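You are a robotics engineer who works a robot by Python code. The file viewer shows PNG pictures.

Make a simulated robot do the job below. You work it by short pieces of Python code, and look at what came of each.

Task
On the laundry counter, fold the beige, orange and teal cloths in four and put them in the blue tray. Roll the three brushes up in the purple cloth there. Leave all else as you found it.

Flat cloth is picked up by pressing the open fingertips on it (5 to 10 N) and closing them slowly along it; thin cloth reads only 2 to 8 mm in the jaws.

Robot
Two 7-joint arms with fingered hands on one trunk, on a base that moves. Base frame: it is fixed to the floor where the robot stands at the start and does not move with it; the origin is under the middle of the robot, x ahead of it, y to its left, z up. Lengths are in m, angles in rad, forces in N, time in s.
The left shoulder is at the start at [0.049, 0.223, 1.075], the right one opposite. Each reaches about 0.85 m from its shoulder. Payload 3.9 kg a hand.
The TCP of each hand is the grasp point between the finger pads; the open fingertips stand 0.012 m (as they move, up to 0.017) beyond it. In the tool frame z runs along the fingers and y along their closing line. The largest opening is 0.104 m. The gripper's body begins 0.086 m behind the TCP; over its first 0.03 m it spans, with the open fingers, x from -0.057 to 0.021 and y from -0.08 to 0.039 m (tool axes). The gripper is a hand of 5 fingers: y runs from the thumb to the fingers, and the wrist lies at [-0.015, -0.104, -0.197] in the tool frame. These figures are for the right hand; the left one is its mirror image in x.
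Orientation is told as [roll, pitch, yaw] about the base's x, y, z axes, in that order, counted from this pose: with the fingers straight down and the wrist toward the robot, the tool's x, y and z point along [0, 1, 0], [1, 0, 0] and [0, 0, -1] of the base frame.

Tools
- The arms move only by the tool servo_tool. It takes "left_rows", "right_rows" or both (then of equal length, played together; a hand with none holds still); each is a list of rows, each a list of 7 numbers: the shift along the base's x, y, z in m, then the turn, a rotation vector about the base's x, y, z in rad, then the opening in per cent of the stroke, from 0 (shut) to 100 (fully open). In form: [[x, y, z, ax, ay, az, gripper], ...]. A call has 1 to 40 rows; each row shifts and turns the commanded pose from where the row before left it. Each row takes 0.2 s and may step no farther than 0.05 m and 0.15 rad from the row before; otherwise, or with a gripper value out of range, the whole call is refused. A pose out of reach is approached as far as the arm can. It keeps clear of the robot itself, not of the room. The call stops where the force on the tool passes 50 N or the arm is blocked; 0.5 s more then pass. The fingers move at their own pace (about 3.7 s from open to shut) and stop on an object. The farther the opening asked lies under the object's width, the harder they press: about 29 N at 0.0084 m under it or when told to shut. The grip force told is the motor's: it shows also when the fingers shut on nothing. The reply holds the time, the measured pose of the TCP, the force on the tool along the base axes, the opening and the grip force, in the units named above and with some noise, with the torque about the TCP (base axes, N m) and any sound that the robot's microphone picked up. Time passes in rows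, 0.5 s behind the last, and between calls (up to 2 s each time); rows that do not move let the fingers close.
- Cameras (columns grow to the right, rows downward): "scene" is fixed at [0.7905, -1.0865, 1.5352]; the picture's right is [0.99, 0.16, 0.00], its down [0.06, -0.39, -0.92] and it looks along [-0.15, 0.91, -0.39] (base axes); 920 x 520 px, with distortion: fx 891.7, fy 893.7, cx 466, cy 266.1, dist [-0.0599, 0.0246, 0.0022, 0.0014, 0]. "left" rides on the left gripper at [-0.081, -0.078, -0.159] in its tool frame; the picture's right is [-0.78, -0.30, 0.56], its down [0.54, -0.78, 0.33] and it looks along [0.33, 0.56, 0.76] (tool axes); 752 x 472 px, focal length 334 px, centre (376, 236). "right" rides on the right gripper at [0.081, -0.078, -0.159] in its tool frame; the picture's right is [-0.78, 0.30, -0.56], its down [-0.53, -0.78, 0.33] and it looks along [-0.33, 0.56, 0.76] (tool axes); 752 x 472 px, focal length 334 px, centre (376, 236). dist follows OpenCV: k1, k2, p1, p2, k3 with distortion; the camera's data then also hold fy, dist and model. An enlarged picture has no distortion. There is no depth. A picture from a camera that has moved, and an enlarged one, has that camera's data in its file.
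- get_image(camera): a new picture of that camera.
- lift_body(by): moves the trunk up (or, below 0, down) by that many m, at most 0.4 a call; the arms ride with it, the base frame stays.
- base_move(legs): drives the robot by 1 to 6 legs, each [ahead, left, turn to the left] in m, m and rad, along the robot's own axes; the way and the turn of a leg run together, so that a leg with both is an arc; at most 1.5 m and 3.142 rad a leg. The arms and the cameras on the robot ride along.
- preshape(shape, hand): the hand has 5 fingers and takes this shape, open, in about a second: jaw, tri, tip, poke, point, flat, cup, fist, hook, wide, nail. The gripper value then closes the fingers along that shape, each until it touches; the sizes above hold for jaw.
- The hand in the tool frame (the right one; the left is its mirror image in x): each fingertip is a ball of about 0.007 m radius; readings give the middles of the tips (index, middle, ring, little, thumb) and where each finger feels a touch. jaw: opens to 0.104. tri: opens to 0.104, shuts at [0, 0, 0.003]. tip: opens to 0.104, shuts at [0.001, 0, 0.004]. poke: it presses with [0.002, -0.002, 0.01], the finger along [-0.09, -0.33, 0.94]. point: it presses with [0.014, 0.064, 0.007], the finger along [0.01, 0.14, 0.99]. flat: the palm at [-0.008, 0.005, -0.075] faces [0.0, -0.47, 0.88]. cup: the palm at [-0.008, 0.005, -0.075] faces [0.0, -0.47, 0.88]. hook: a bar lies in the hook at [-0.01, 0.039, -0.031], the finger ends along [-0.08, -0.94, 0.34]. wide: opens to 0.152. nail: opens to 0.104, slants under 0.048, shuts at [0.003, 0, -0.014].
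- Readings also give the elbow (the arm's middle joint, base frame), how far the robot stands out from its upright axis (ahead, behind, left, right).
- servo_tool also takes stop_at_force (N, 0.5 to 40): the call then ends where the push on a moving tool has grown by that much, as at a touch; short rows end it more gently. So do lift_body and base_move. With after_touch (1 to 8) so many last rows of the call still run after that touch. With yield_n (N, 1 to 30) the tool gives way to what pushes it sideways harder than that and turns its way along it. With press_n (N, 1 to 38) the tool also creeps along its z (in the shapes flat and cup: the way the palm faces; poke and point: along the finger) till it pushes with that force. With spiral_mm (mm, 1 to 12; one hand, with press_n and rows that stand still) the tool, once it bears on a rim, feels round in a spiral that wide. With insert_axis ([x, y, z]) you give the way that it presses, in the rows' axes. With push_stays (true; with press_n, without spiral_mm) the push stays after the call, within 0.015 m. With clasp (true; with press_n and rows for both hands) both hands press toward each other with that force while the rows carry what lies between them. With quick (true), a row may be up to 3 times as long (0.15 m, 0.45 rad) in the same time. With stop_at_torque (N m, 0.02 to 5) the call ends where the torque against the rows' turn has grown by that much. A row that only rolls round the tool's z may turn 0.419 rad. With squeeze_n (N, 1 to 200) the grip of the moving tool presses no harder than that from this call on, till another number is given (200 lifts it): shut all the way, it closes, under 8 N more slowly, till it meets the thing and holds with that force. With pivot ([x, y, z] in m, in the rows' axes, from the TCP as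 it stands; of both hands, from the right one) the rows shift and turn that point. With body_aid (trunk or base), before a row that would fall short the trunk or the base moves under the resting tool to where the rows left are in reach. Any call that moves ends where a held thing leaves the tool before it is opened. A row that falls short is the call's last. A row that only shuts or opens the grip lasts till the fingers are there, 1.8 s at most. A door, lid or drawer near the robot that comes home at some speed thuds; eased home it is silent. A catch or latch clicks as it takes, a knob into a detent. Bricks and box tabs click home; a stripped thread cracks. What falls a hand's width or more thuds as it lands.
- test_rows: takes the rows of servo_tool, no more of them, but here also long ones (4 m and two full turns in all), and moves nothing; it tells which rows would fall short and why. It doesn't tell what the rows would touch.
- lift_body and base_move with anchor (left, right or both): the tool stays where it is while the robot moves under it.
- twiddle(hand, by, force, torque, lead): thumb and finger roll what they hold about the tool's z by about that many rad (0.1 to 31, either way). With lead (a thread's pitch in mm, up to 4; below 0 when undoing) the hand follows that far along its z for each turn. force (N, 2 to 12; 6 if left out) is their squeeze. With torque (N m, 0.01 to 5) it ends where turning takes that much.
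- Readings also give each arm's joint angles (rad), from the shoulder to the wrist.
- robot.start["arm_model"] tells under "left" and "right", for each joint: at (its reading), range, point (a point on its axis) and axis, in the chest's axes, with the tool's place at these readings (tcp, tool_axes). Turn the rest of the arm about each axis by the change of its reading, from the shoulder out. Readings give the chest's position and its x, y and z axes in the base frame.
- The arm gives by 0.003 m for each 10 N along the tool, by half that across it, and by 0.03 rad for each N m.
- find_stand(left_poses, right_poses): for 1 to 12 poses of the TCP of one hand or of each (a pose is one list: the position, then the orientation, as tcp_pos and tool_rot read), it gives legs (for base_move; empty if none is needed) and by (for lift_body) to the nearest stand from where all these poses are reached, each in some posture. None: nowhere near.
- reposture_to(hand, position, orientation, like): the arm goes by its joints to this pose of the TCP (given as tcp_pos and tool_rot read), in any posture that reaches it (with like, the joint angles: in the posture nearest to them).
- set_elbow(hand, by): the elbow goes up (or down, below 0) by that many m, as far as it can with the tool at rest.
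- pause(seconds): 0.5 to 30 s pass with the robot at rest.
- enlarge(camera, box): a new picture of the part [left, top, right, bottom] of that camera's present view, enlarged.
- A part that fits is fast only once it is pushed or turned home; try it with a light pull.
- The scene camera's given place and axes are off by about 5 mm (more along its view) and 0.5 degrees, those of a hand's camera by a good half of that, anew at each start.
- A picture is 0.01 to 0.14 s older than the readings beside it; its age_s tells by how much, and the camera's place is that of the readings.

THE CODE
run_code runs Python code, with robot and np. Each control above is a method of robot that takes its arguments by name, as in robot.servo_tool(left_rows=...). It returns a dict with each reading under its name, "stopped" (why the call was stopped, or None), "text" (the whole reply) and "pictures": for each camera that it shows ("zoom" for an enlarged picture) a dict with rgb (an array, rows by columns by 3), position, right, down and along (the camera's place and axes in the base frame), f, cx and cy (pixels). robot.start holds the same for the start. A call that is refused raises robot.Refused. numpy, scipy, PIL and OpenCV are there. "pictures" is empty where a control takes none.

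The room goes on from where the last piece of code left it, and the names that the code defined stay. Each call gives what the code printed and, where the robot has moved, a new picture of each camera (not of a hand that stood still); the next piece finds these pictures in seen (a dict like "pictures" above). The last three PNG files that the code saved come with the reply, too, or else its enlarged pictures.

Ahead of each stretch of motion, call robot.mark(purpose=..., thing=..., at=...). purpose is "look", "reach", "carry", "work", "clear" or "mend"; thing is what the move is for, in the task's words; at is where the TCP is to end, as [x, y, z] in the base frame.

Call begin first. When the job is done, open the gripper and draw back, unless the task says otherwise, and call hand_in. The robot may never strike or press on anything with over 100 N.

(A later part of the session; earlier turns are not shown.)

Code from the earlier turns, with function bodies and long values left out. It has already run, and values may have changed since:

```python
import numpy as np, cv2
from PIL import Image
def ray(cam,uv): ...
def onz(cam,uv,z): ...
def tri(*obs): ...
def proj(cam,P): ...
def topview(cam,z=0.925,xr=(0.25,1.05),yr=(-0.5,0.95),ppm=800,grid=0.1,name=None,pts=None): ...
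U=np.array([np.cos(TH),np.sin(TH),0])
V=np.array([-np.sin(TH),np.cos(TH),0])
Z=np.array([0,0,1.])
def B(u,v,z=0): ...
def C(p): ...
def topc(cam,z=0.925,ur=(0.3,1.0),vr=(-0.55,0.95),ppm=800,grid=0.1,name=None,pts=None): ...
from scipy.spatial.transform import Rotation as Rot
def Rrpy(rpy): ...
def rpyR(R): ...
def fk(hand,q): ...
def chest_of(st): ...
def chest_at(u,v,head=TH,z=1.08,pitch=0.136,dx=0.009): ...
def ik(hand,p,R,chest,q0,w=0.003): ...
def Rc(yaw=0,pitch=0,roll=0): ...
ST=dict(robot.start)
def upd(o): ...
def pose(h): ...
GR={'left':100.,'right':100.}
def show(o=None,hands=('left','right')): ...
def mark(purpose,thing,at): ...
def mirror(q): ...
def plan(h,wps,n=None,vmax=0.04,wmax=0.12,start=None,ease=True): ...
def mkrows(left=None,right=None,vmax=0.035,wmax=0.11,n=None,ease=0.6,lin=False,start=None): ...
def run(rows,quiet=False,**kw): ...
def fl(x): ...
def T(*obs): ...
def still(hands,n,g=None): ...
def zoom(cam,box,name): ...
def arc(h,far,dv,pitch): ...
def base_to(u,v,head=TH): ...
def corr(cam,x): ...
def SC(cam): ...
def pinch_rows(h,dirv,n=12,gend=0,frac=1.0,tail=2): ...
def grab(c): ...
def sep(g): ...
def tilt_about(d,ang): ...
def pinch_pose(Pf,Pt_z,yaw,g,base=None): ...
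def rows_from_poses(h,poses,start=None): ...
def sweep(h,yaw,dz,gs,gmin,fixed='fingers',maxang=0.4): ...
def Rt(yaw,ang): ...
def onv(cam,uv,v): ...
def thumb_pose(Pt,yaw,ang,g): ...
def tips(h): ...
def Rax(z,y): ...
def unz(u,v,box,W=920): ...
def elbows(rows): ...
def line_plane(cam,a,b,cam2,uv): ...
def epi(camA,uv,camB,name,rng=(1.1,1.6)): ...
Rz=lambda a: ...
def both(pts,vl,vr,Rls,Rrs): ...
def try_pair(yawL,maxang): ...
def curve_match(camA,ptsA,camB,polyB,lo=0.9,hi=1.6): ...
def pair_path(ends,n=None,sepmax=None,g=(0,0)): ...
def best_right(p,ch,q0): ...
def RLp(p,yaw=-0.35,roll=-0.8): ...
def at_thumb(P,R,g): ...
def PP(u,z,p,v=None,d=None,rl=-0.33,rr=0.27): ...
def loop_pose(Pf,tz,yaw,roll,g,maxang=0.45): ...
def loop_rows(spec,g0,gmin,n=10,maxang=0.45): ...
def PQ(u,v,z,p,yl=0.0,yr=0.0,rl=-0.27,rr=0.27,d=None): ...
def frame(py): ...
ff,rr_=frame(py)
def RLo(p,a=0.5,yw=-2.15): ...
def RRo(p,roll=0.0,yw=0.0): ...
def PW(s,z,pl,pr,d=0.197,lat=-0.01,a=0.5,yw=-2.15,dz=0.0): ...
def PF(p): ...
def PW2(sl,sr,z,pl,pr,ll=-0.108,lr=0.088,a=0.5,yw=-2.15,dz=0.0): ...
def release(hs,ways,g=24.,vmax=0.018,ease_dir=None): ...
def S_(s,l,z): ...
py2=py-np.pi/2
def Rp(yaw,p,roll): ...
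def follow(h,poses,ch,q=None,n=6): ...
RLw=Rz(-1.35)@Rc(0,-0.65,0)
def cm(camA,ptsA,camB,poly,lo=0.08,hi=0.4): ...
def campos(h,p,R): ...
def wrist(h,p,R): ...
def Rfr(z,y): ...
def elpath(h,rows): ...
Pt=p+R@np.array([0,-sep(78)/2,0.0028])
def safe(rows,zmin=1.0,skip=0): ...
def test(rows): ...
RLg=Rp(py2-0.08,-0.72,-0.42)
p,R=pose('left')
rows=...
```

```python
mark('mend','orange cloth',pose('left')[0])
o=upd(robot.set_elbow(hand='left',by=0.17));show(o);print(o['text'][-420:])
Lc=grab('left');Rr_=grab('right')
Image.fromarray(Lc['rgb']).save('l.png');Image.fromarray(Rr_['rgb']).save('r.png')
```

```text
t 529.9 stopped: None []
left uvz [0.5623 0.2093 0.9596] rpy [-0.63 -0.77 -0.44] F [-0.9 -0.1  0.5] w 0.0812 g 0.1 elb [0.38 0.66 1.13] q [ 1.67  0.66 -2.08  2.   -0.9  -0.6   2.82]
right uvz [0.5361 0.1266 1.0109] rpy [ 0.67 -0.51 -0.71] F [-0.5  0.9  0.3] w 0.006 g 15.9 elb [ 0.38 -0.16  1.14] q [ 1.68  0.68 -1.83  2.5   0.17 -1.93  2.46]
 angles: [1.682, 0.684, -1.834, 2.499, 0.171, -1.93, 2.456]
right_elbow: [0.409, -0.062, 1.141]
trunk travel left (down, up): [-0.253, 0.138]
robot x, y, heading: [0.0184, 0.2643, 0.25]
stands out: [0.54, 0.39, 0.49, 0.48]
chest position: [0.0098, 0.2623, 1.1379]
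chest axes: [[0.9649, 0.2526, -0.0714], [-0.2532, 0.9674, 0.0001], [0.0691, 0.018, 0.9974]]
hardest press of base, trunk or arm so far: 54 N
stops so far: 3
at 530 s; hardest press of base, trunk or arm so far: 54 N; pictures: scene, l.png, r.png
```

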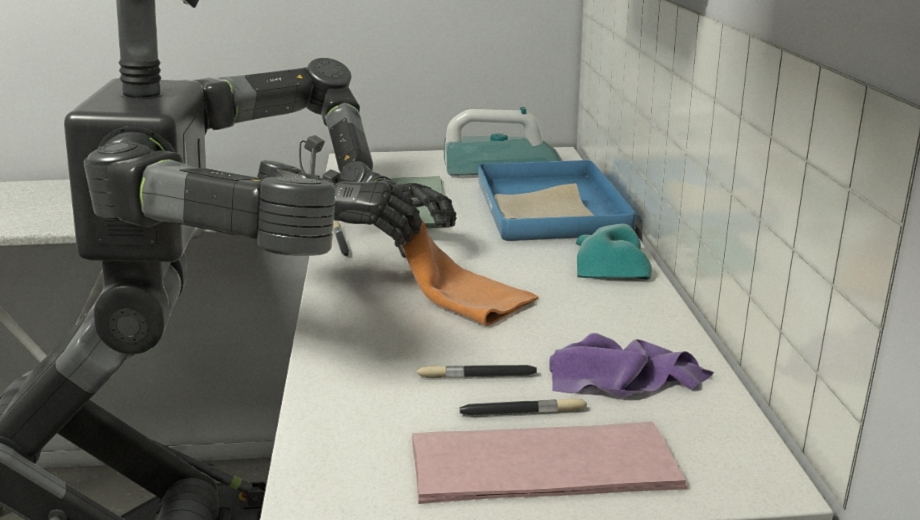

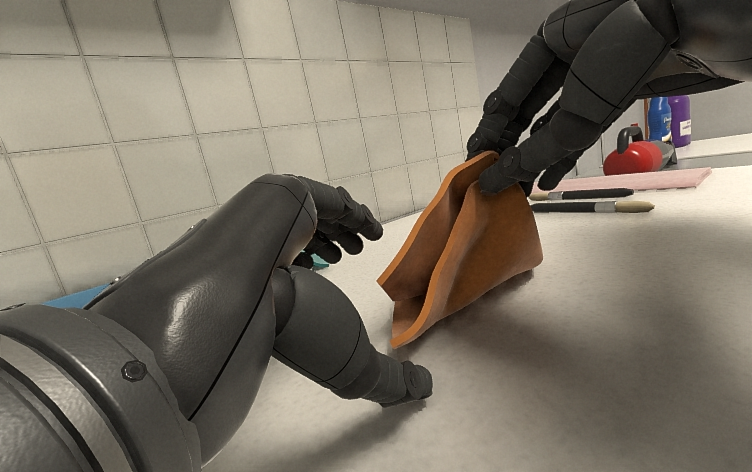

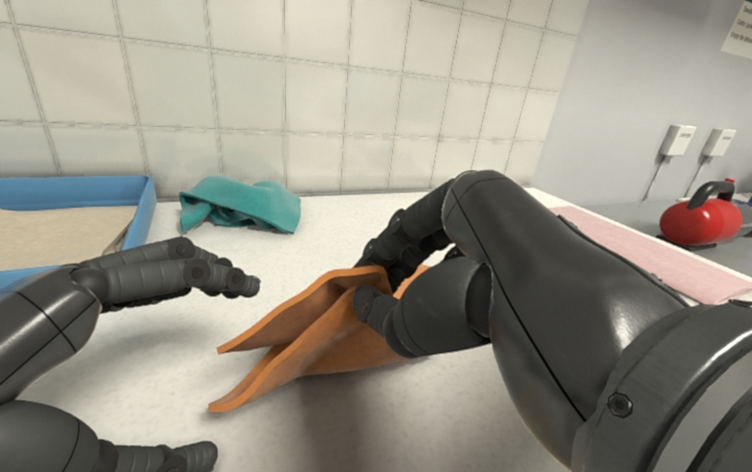

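```python
for nm,a,b in (('top',(218,350),(379,283)),('bot',(209,409),(394,348))):
    p,e=tri((Rr_,a),(Lc,b));print(nm,PF(p),e)
print([PF(B(*t)).tolist() for t in tips('left')])
RLg=Rfr((-0.33,0.75,-0.58),(0.22,0.655,0.72))
Lw=[at_thumb(S_(-0.034,-0.135,0.925),RLg,78),at_thumb(S_(-0.033,-0.112,0.929),RLg,72)]
rows=mkrows(left=Lw,vmax=0.012,wmax=0.06)
if safe(rows,1.05):
    mark('reach','orange cloth',Lw[-1][0]);o=run(rows)
    print([PF(B(*t)).tolist() for t in tips('left')])
    zr=zoom('right',[120,200,420,430],'zr.png');z2=zoom('left',[290,150,560,400],'z2.png')
```

```text
top [-0.0018 -0.1301  0.9688] [0.0018, 0.0018]
bot [-0.0062 -0.1447  0.936 ] [0.0021, 0.0021]
[[0.0043, -0.0979, 0.9927], [0.0207, -0.0969, 0.9852], [0.0371, -0.0983, 0.981], [0.0518, -0.1101, 0.9813], [-0.0186, -0.1606, 0.9239]]
6 rows: every row is in reach
left_rows lowest elbow 1.128 end [0.41 0.62 1.13]
t 531.7 stopped: None []
left uvz [0.5771 0.1611 0.9628] rpy [-0.58 -0.81 -0.55] F [-1.2 -0.1  0.7] w 0.0746 g 0.1 elb [0.4  0.64 1.1 ] q [ 1.52  0.57 -1.88  1.86 -0.9  -0.44  2.71]
  >> left joints allow a turn about the tool's z of: [0.175, -2.793] | hardest press of base, trunk or arm so far: 54 N | stops so far: 3
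[[-0.0201, -0.0529, 0.9933], [-0.0043, -0.0517, 0.9889], [0.0119, -0.0533, 0.9843], [0.0297, -0.06, 0.987], [-0.0334, -0.1088, 0.9318]]
at 532 s; hardest press of base, trunk or arm so far: 54 N; pictures: scene, left, zr.png, z2.png
```

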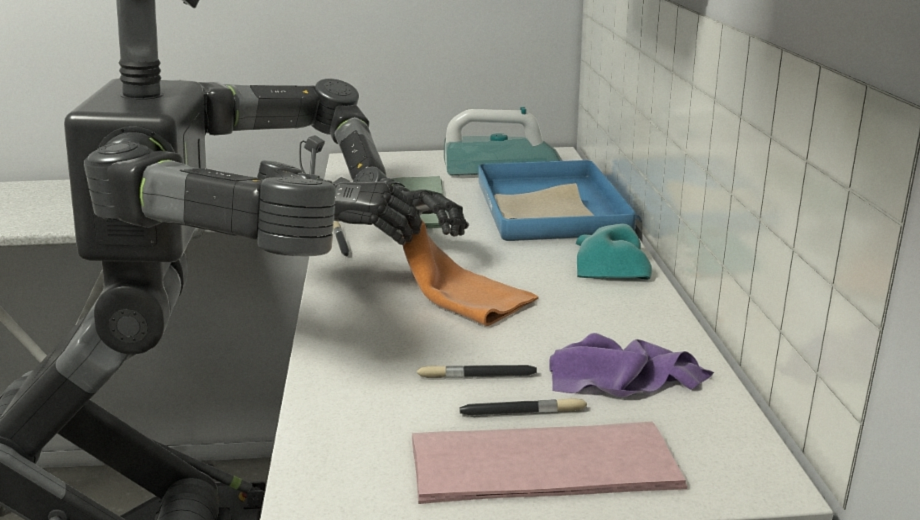

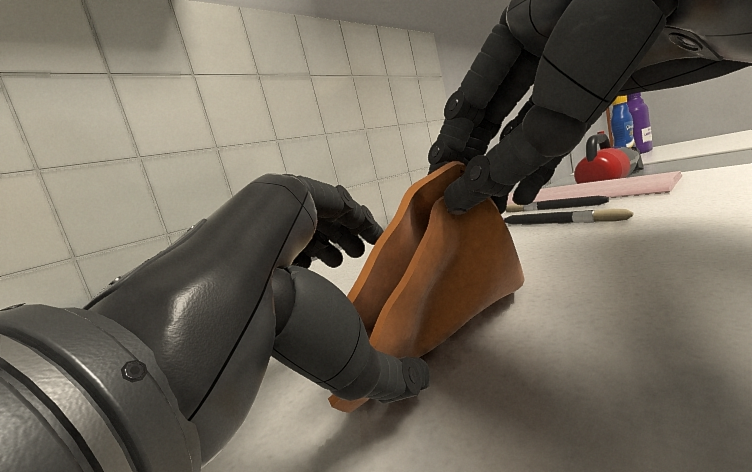

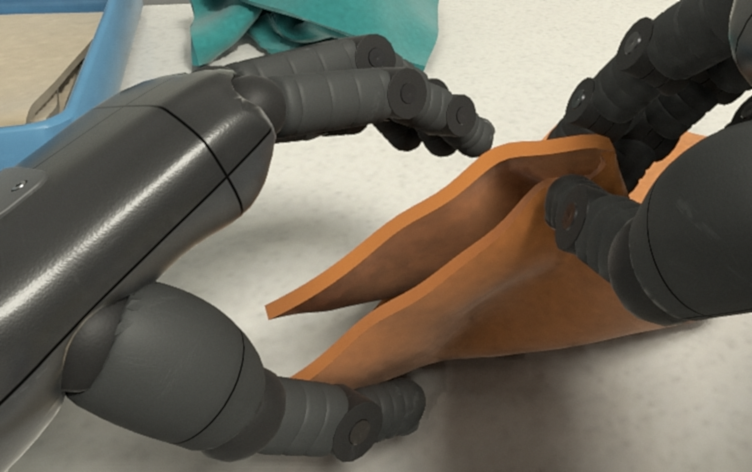

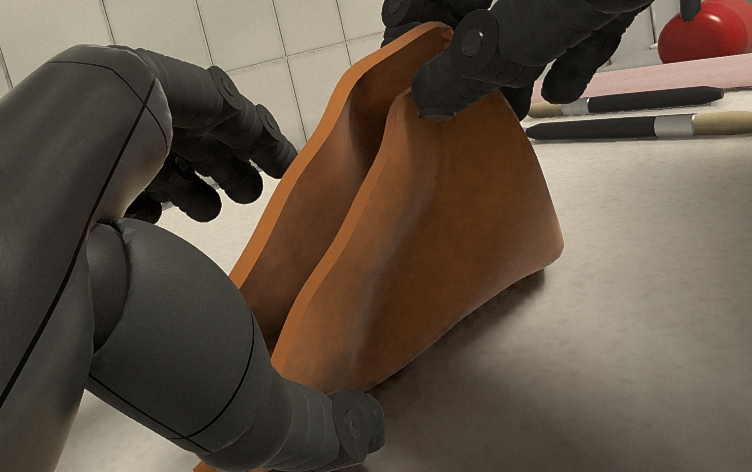

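```python
Lc=seen['left']
for z_ in (0.915,0.925,0.935): print(z_,PF(onz(Lc,(331,398),z_)),PF(onz(Lc,(347,411),z_)))
z3=zoom('left',[290,320,450,430],'z3.png');zr2=zoom('right',[150,330,330,470],'zr.png')
```

```text
0.915 [ 0.0161 -0.1021  0.915 ] [ 0.0037 -0.1146  0.915 ]
0.925 [ 0.0093 -0.1164  0.925 ] [-0.0021 -0.1278  0.925 ]
0.935 [ 0.0025 -0.1308  0.935 ] [-0.0078 -0.1411  0.935 ]
at 532 s; hardest press of base, trunk or arm so far: 54 N; pictures: z3.png, zr.png
```

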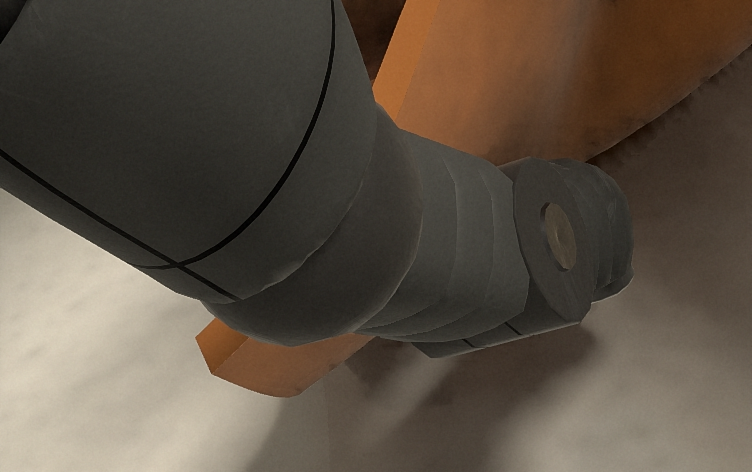

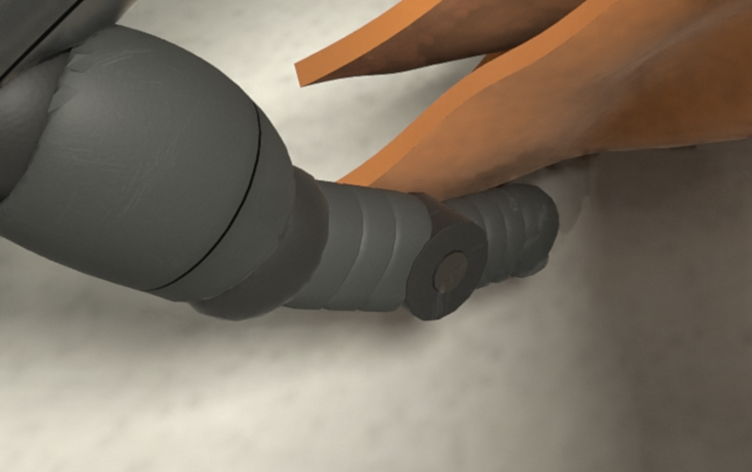

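```python
gs=np.linspace(72,0,15)[1:]
Tw=np.array([[-0.0334,-0.109,0.931],[-0.022,-0.110,0.933],[-0.017,-0.111,0.940],[-0.015,-0.110,0.946]]);gk=[72,55,32,8]
poses=[]
for g in gs:
    t=[np.interp(-g,[-x for x in gk],Tw[:,k]) for k in range(3)]
    p,R,_=at_thumb(S_(*t),RLg,max(g,8));poses.append((p,R,g))
rows=rows_from_poses('left',poses+[poses[-1]]*2)
if safe(rows,1.05):
    mark('work','orange cloth',poses[-1][0]);o=run(rows,squeeze_n=15)
    print([PF(B(*t)).tolist() for t in tips('left')],np.linalg.norm(pose('left')[0]-pose('right')[0]))
    zr=zoom('right',[120,200,420,430],'zr.png');z2=zoom('left',[290,170,530,400],'z2.png')
```

```text
16 rows: every row is in reach
left_rows lowest elbow 1.088 end [0.39 0.65 1.09]
t 535.9 stopped: None []
left uvz [0.5733 0.1834 0.956 ] rpy [-0.59 -0.81 -0.55] F [-1.  -0.6  0.7] w 0.005 g 14.8 elb [0.37 0.66 1.06] q [ 1.37  0.66 -1.71  1.89 -0.91 -0.34  2.6 ]
  >> left_mean force: [-0.98, -0.77, 0.9] | right_mean force: [-0.36, 1.13, -0.17] | left joints allow a turn about the tool's z of: [0.0, -2.618] | hardest press of base, trunk or arm so far: 54 N | stops so far: 3
[[-0.0159, -0.0958, 0.9622], [-0.0007, -0.0965, 0.9559], [0.0133, -0.0979, 0.9481], [0.0329, -0.1037, 0.9509], [-0.0137, -0.1076, 0.9489]] 0.08722367797794356
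at 536 s; hardest press of base, trunk or arm so far: 54 N; pictures: scene, left, zr.png, z2.png
```

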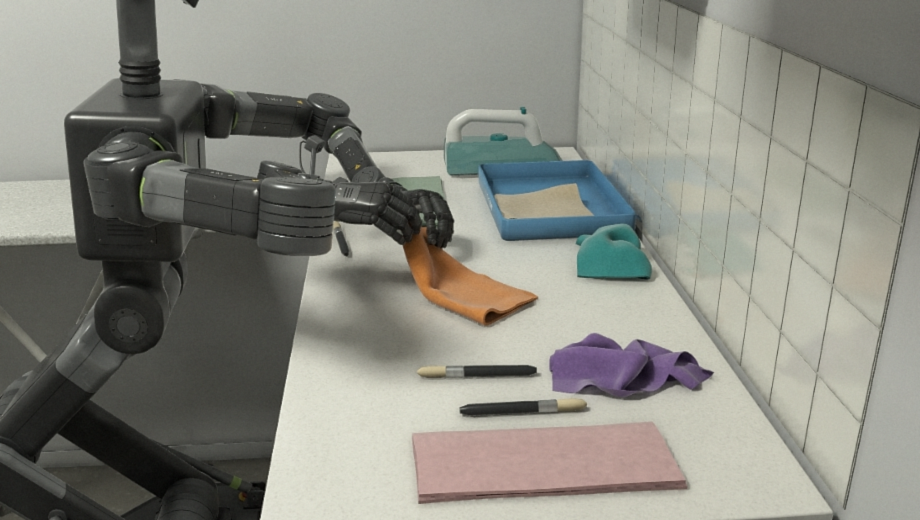

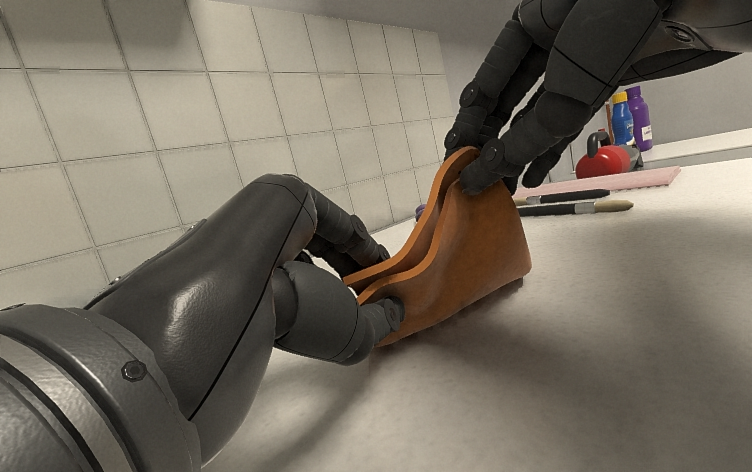

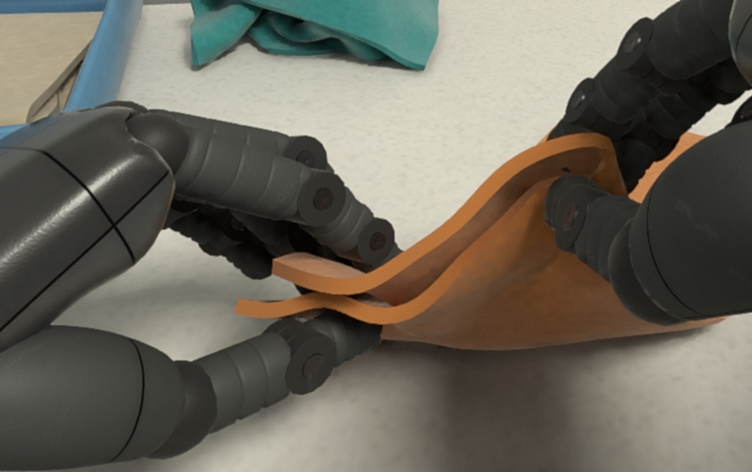

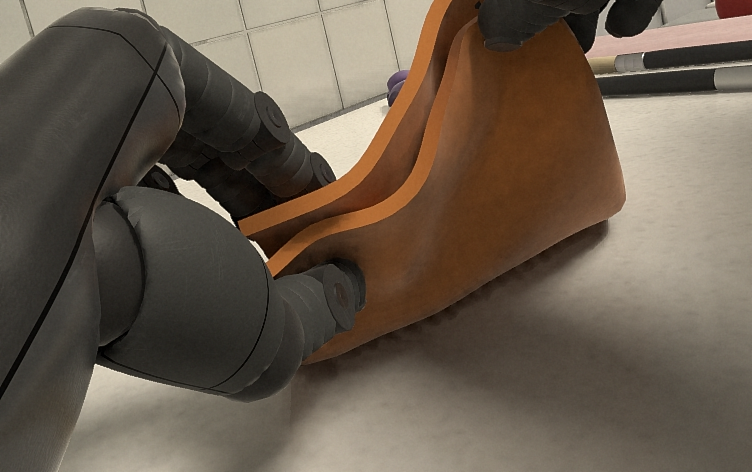

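```python
def FW(l,z,sr,pl,pr,d=0.083,rl=-0.45,rr=0.65,yl=0.0,yr=0.0,dl=-0.003,dz=0.0):
    L=S_(sr+d,l+dl,z-dz/2);Rr=S_(sr,l,z+dz/2)
    return ((L+Rr)/2,Rr-L,Rp(py2+yl,pl,rl),Rp(py2+yr,pr,rr))
ends=[FW(-0.068,1.003,-0.083,-0.68,-0.45,d=0.081,yr=0.1,dl=-0.008,dz=0.018),FW(-0.03,1.013,-0.088,-0.45,-0.3,yr=0.05,dz=0.005),FW(0.01,1.008,-0.091,-0.25,-0.1),FW(0.045,0.987,-0.094,-0.12,0.05,rr=0.62),FW(0.07,0.96,-0.095,-0.05,0.15,rr=0.6)]
Lw,Rw=pair_path(ends)
rows=mkrows(left=Lw,right=Rw,vmax=0.016,wmax=0.08)
print(safe(rows,1.04))
print([round(np.linalg.norm(campos('left',*a[:2])-campos('right',*b[:2])),3) for a,b in zip(Lw,Rw)])
print(np.round(elpath('left',rows),2).tolist())
```

```text
16 rows: every row is in reach
left_rows lowest elbow 1.065 end [0.41 0.34 1.13]
right_rows lowest elbow 1.132 end [ 0.28 -0.25  1.13]
True
[np.float64(0.142), np.float64(0.139), np.float64(0.122), np.float64(0.115), np.float64(0.111), np.float64(0.11)]
[[0.38, 0.66, 1.06], [0.38, 0.66, 1.07], [0.38, 0.66, 1.07], [0.39, 0.65, 1.08], [0.39, 0.64, 1.08], [0.4, 0.63, 1.09], [0.41, 0.62, 1.12], [0.42, 0.59, 1.15], [0.43, 0.56, 1.17], [0.44, 0.53, 1.18], [0.44, 0.5, 1.18], [0.44, 0.47, 1.18], [0.44, 0.45, 1.17], [0.44, 0.42, 1.16], [0.43, 0.39, 1.15], [0.43, 0.37, 1.14], [0.41, 0.34, 1.13]]
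at 536 s; hardest press of base, trunk or arm so far: 54 N; pictures: scene
```

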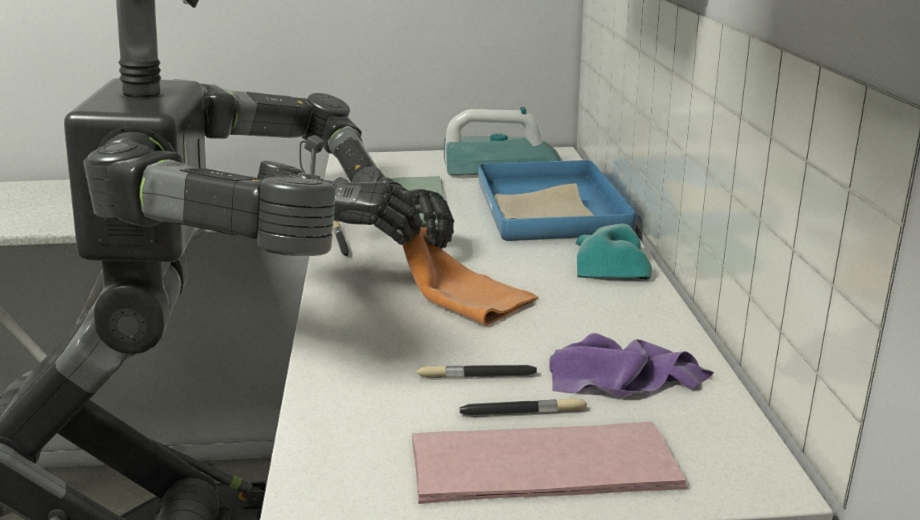

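```python
Lw,Rw=pair_path(ends[:4])
rows=mkrows(left=Lw,right=Rw,vmax=0.016,wmax=0.08)
if safe(rows,1.04):
    mark('work','orange cloth',Rw[-1][0]);o=run(rows)
    z=zoom('scene',[400,210,580,340],'z1.png')
```

```text
14 rows: every row is in reach
left_rows lowest elbow 1.065 end [0.44 0.43 1.16]
right_rows lowest elbow 1.138 end [ 0.29 -0.25  1.14]
t 540.1 stopped: None []
left uvz [0.6679 0.0724 0.9869] rpy [-0.44 -0.12 -0.87] F [-1.7 -1.3 -0.4] w 0.002 g 14.8 elb [0.44 0.44 1.17] q [ 1.78 -0.06 -1.85  0.78 -0.68  0.76  2.91]
right uvz [0.6055 0.0168 0.9866] rpy [ 0.62  0.05 -0.87] F [0.6 1.4 0.6] w 0.005 g 16.3 elb [ 0.29 -0.25  1.14] q [ 1.66  1.07 -1.56  2.17  0.79 -1.37  2.27]
  >> left joints allow a turn about the tool's z of: [0.349, 0.0] | right joints allow a turn about the tool's z of: [1.222, -1.396] | hardest press of base, trunk or arm so far: 54 N | stops so far: 3
at 540 s; hardest press of base, trunk or arm so far: 54 N; pictures: scene, right, left, z1.png
```

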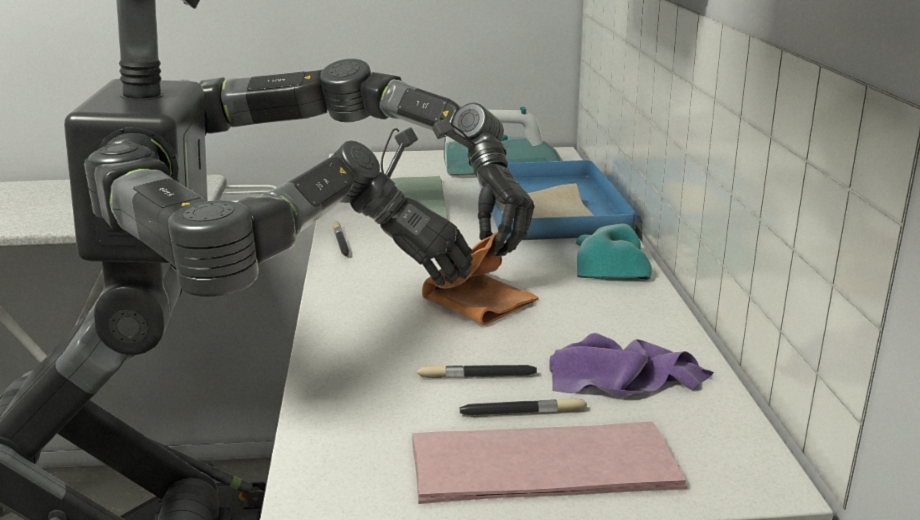

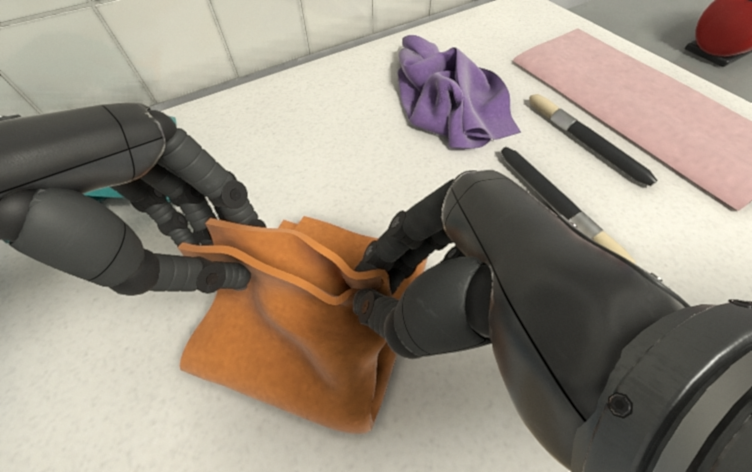

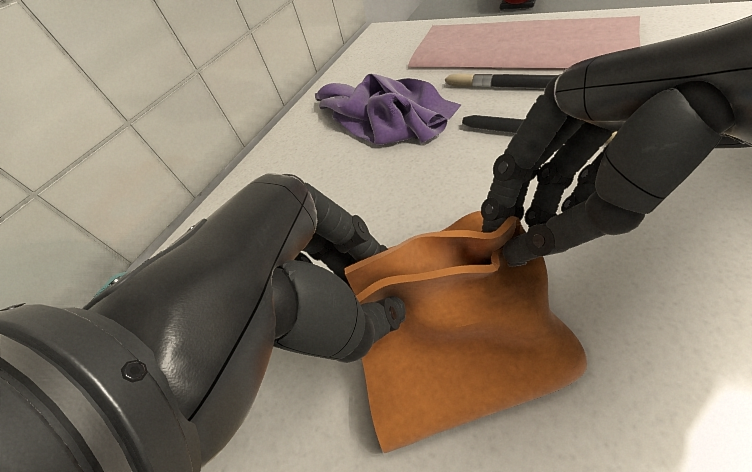

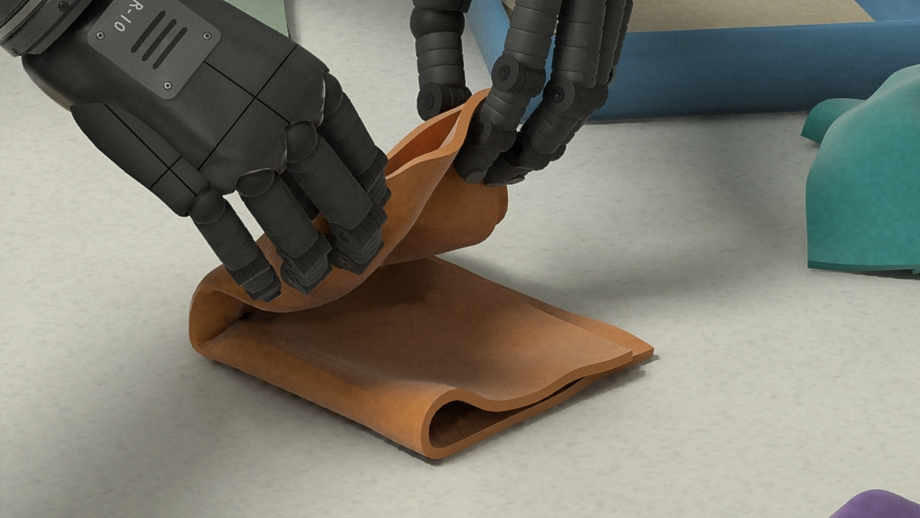

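```python
sc=SC(seen['scene']);Lc=seen['left'];Rr_=seen['right'];zc=SC(z)
p,e=tri((Lc,(383,451)),(Rr_,(181,367)));print('fold open side',PF(p),e)
p,e=tri((Lc,(586,368)),(Rr_,(371,430)),(zc,(190,338)));print('fold closed side',PF(p),e)
print('far open',PF(onz(zc,(653,350),0.914)),PF(onz(zc,(632,353),0.918)),'far closed',PF(onz(zc,(422,440),0.921)),PF(onz(zc,(438,460),0.911)))
print(PF(pose('left')[0]),PF(pose('right')[0]))
zl=zoom('left',[330,170,610,460],'zl.png')
```

```text
fold open side [ 0.0182 -0.0211  0.9373] [0.0009, 0.0009]
fold closed side [-0.1132 -0.0169  0.9206] [0.0008, 0.002, 0.0016]
far open [0.0152 0.115  0.914 ] [8.00e-04 1.16e-01 9.18e-01] far closed [-0.1169  0.1113  0.921 ] [-0.1105  0.1137  0.911 ]
[-0.0105  0.0417  0.9869] [-0.0939  0.044   0.9866]
at 540 s; hardest press of base, trunk or arm so far: 54 N; pictures: zl.png
```

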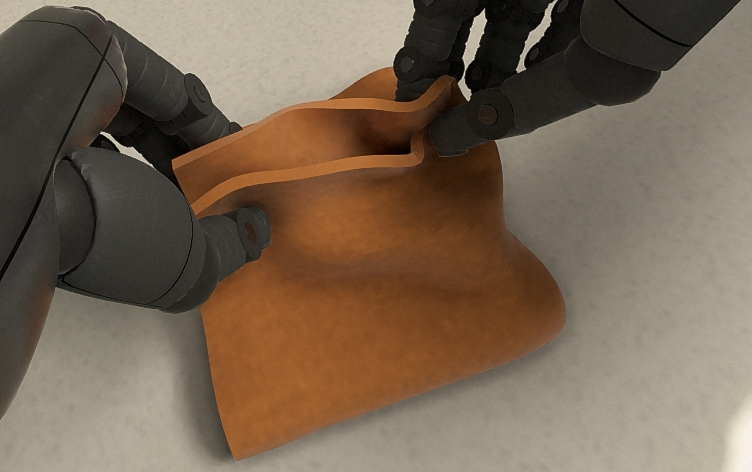

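```python
Lw,Rw=pair_path([FW(0.072,0.959,-0.095,-0.05,0.18,rr=0.58,rl=-0.42,d=0.082)])
rows=mkrows(left=Lw,right=Rw,vmax=0.012,wmax=0.08)
if safe(rows,1.04):
    mark('work','orange cloth',Rw[-1][0]);o=run(rows)
    z=zoom('scene',[400,220,580,340],'z1.png')
    print([PF(B(*t)).tolist() for t in tips('right')])
```

```text
4 rows: every row is in reach
left_rows lowest elbow 1.136 end [0.42 0.34 1.14]
right_rows lowest elbow 1.132 end [ 0.28 -0.26  1.13]
t 541.7 stopped: None []
left uvz [0.6842 0.0499 0.9592] rpy [-0.43 -0.05 -0.87] F [-1.5 -1.1 -0.1] w 0.0018 g 15.0 elb [0.41 0.33 1.13] q [ 1.64 -0.39 -1.76  0.14 -0.72  1.04  2.74]
right uvz [ 0.6229 -0.0049  0.9599] rpy [ 0.58  0.18 -0.87] F [ 0.8  0.9 -0.3] w 0.0048 g 16.2 elb [ 0.28 -0.25  1.14] q [ 1.64  1.09 -1.58  2.02  0.93 -1.24  2.15]
  >> left joints allow a turn about the tool's z of: [0.0, 0.0] | right joints allow a turn about the tool's z of: [1.396, -1.047] | hardest press of base, trunk or arm so far: 54 N | stops so far: 3
[[-0.0873, 0.0817, 0.958], [-0.1006, 0.0831, 0.9484], [-0.1176, 0.0722, 0.9437], [-0.1361, 0.0765, 0.9464], [-0.0941, 0.0672, 0.9601]]
at 542 s; hardest press of base, trunk or arm so far: 54 N; pictures: scene, right, left, z1.png
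```

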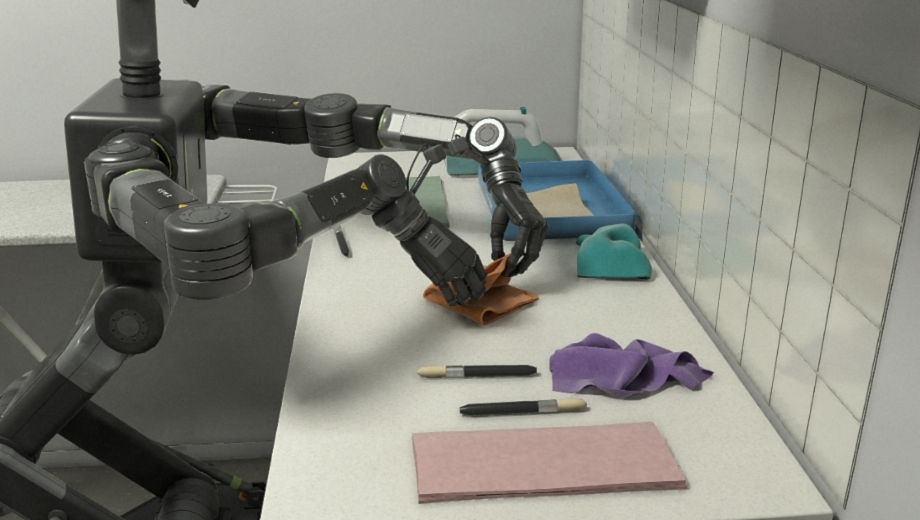

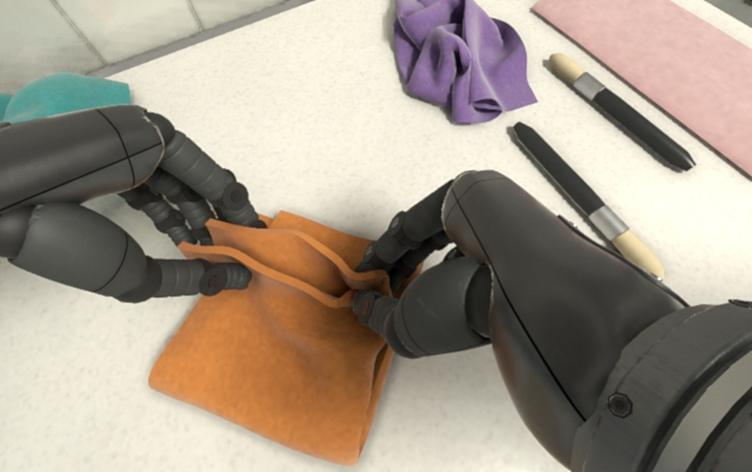

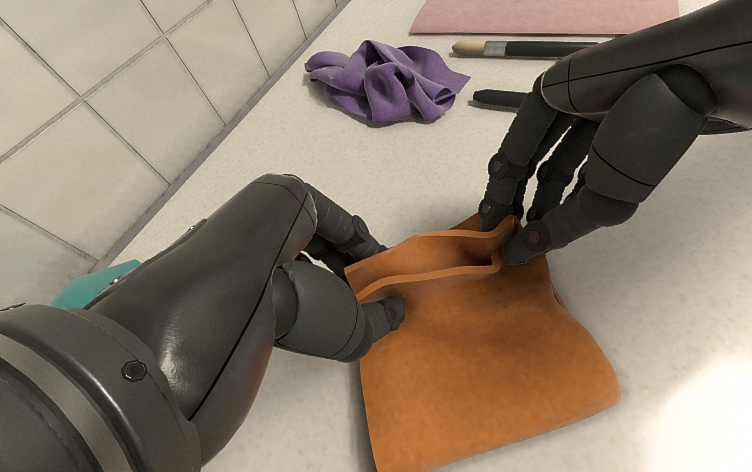

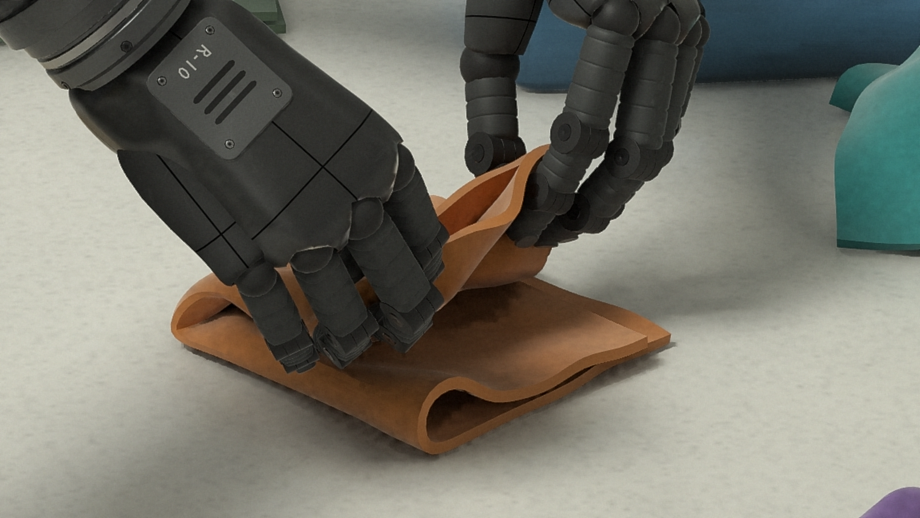

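```python
Lc=seen['left'];Rr_=seen['right'];zc=SC(z)
p,e=tri((Lc,(621,396)),(Rr_,(355,464)),(zc,(171,330)));print('fold closed side',PF(p),e,'open side',PF(onz(Rr_,(149,382),0.928)))
pl,Rl=pose('left');pr,Rr=pose('right')
Lw=[(S_(-0.013,0.086,0.958),Rp(py2,-0.18,-0.38),28),(S_(-0.013,0.102,0.957),Rp(py2,-0.3,-0.34),46),(S_(-0.015,0.10,0.985),Rp(py2,-0.38,-0.3),50),(S_(-0.03,0.05,1.03),Rp(py2,-0.4,-0.25),54)]
Rw=[(S_(-0.095,0.089,0.960),Rr,28),(S_(-0.096,0.105,0.961),Rr,46),(S_(-0.10,0.107,0.988),Rp(py2,0.12,0.55),50),(S_(-0.15,0.10,1.04),Rp(py2+0.15,0.0,0.45),50)]
r1=mkrows(left=Lw[:2],right=Rw[:2],n=9,ease=0)
old=dict(GR);GR.update(left=46,right=46)
r2=mkrows(left=Lw[2:],right=Rw[2:],vmax=0.02,start={'left':Lw[1][:2],'right':Rw[1][:2]});GR.update(old)
rows={k:r1[k]+r2[k] for k in r1}
if safe(rows,1.04):
    mark('clear','orange cloth',Lw[-1][0]);o=run(rows)
    z=zoom('scene',[400,230,580,350],'z1.png')
```

```text
fold closed side [-0.1127 -0.0144  0.9182] [0.0014, 0.0022, 0.0024] open side [ 0.0234 -0.0106  0.928 ]
15 rows: every row is in reach
left_rows lowest elbow 1.126 end [0.43 0.46 1.24]
right_rows lowest elbow 1.135 end [ 0.24 -0.28  1.16]
t 545.3 stopped: None []
left uvz [0.6574 0.0539 1.03  ] rpy [-0.25 -0.4  -0.87] F [-1.  -1.1  0. ] w 0.0548 g 0.0 elb [0.42 0.46 1.24] q [ 1.99  0.02 -2.07  1.2  -0.71  0.22  3.03]
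right uvz [ 0.5985 -0.0632  1.0394] rpy [ 0.45  0.   -0.72] F [-0.3  0.8 -0.3] w 0.0512 g 0.0 elb [ 0.24 -0.27  1.16] q [ 1.79  1.23 -1.48  2.06  1.06 -1.35  1.73]
  >> left joints allow a turn about the tool's z of: [0.873, 0.0] | right joints allow a turn about the tool's z of: [1.745, -4.014] | hardest press of base, trunk or arm so far: 54 N | stops so far: 3
at 545 s; hardest press of base, trunk or arm so far: 54 N; pictures: scene, right, left, z1.png
```

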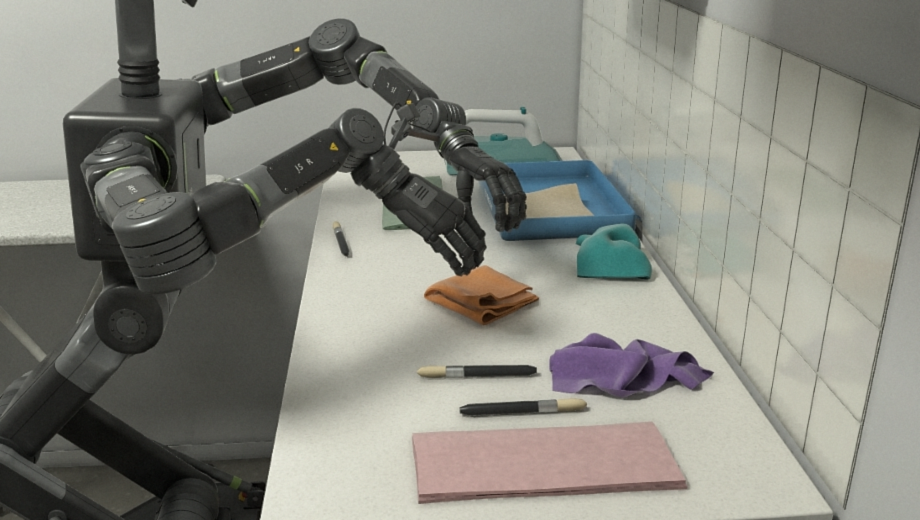

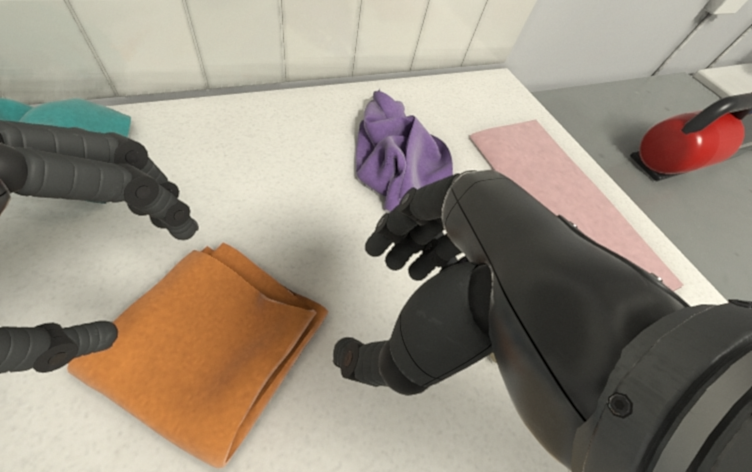

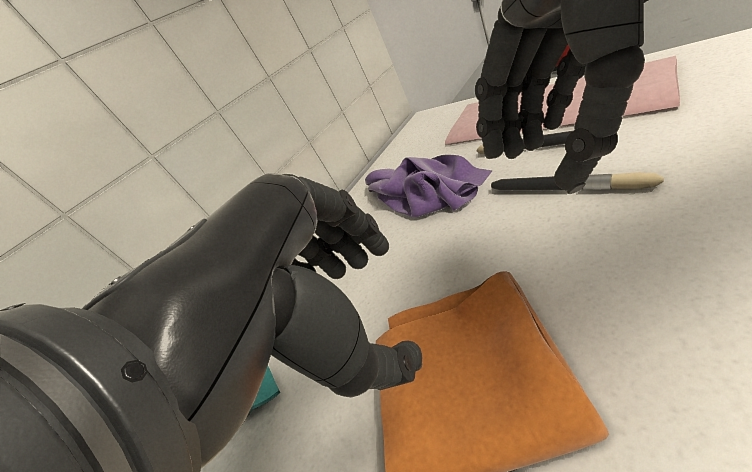

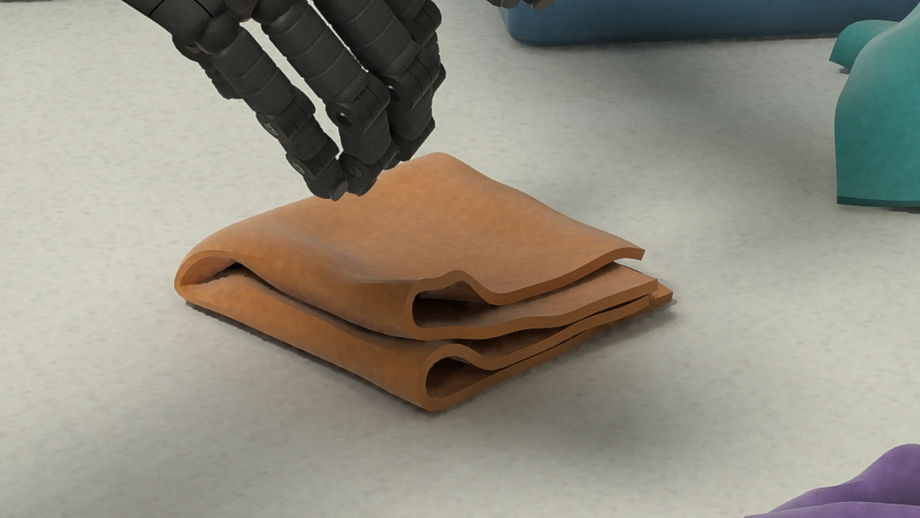

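```python
zc=SC(z);Rr_=seen['right'];Lc=seen['left']
p,e=tri((Lc,(607,436)),(Rr_,(221,467)),(zc,(175,286)));print('fold closed side',PF(p),e)
print('open side',PF(onz(Rr_,(68,366),0.93)),PF(onz(zc,(440,153),0.945)))
spec={'left':(S_(-0.048,0.030,0.9385),0.9197,py2,0.0)}
first,r2=loop_rows(spec,58,18,maxang=0.55)
p1,R1=first['left']
r1=mkrows(left=[(p1+0.04*Z+0.004*rr_,R1,58),(p1,R1,58)],vmax=0.022)
al={'left_rows':r1['left_rows']+r2['left_rows']}
if safe(al,1.08):
    mark('reach','orange cloth',p1);o=run(r1);print([PF(B(*t)).tolist() for t in tips('left')])
    z=zoom('scene',[400,230,580,350],'z1.png')
```

```text
fold closed side [-0.1105 -0.0139  0.9184] [0.0012, 0.0021, 0.0029]
open side [ 0.0243 -0.0096  0.93  ] [-5.00e-04  1.38e-02  9.45e-01]
19 rows: every row is in reach
left_rows lowest elbow 1.263 end [0.41 0.41 1.26]
t 547.2 stopped: None []
left uvz [0.607  0.0848 0.9327] rpy [ 0.01 -0.27 -0.88] F [-0.8 -0.4  0.5] w 0.0588 g 0.1 elb [0.38 0.39 1.3 ] q [ 2.25 -0.23 -2.53  1.52 -0.09 -0.16  2.73]
  >> left joints allow a turn about the tool's z of: [1.571, 0.0] | hardest press of base, trunk or arm so far: 54 N | stops so far: 3
[[-0.0543, 0.0294, 0.9385], [-0.0386, 0.0298, 0.9385], [-0.0211, 0.0284, 0.9424], [-0.0062, 0.028, 0.9549], [-0.0476, -0.0434, 0.9202]]
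at 547 s; hardest press of base, trunk or arm so far: 54 N; pictures: scene, left, z1.png
```

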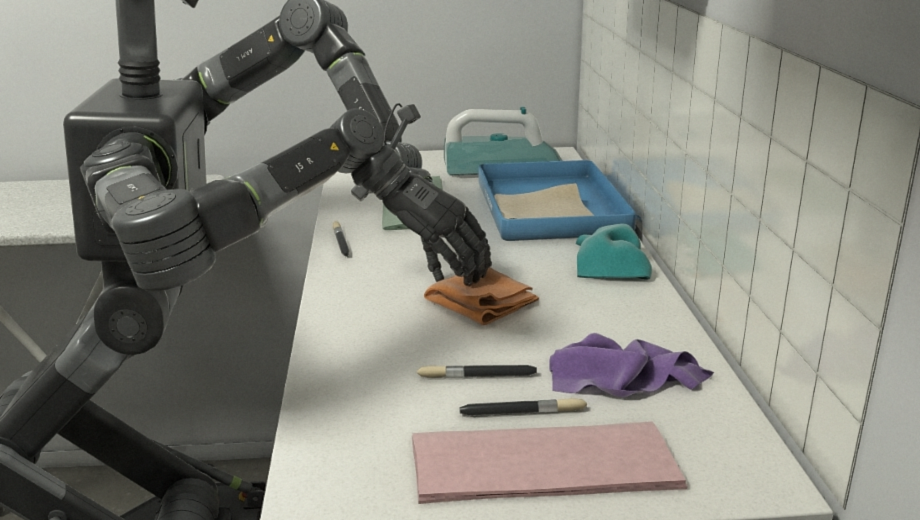

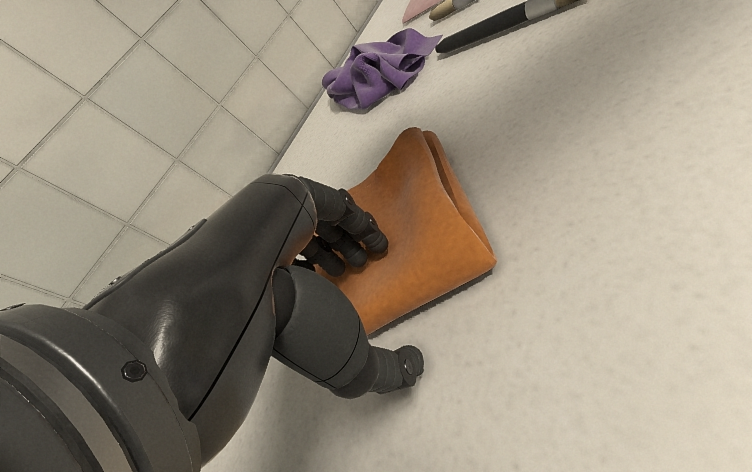

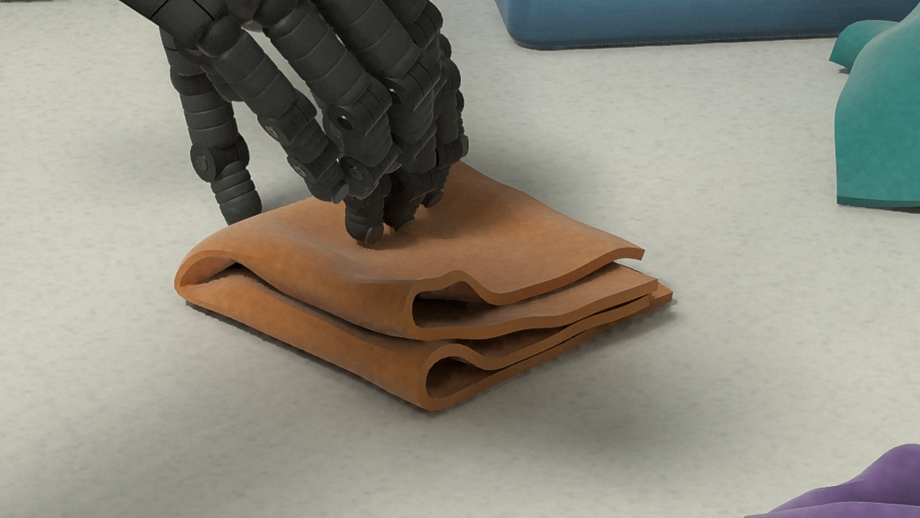

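```python
mark('work','orange cloth',first['left'][0])
o=run(r2,squeeze_n=18);print([PF(B(*t)).tolist() for t in tips('left')])
z=zoom('scene',[400,230,580,350],'z1.png')
```

```text
t 550.4 stopped: None []
left uvz [0.6204 0.0694 0.9342] rpy [ 0.   -0.55 -0.87] F [-1.  -0.4  1.9] w 0.0164 g 18.6 elb [0.42 0.45 1.24] q [ 2.01 -0.04 -2.33  1.58 -0.16 -0.49  2.44]
  >> left_mean force: [-0.79, -0.43, 1.55] | right_mean force: [-0.47, 0.74, -0.04] | left joints allow a turn about the tool's z of: [2.269, -2.443] | hardest press of base, trunk or arm so far: 54 N | stops so far: 3
[[-0.0545, 0.0276, 0.9391], [-0.0387, 0.0295, 0.941], [-0.0213, 0.0253, 0.9402], [-0.0059, 0.0207, 0.9522], [-0.0497, 0.009, 0.9298]]
at 550 s; hardest press of base, trunk or arm so far: 54 N; pictures: scene, left, z1.png
```

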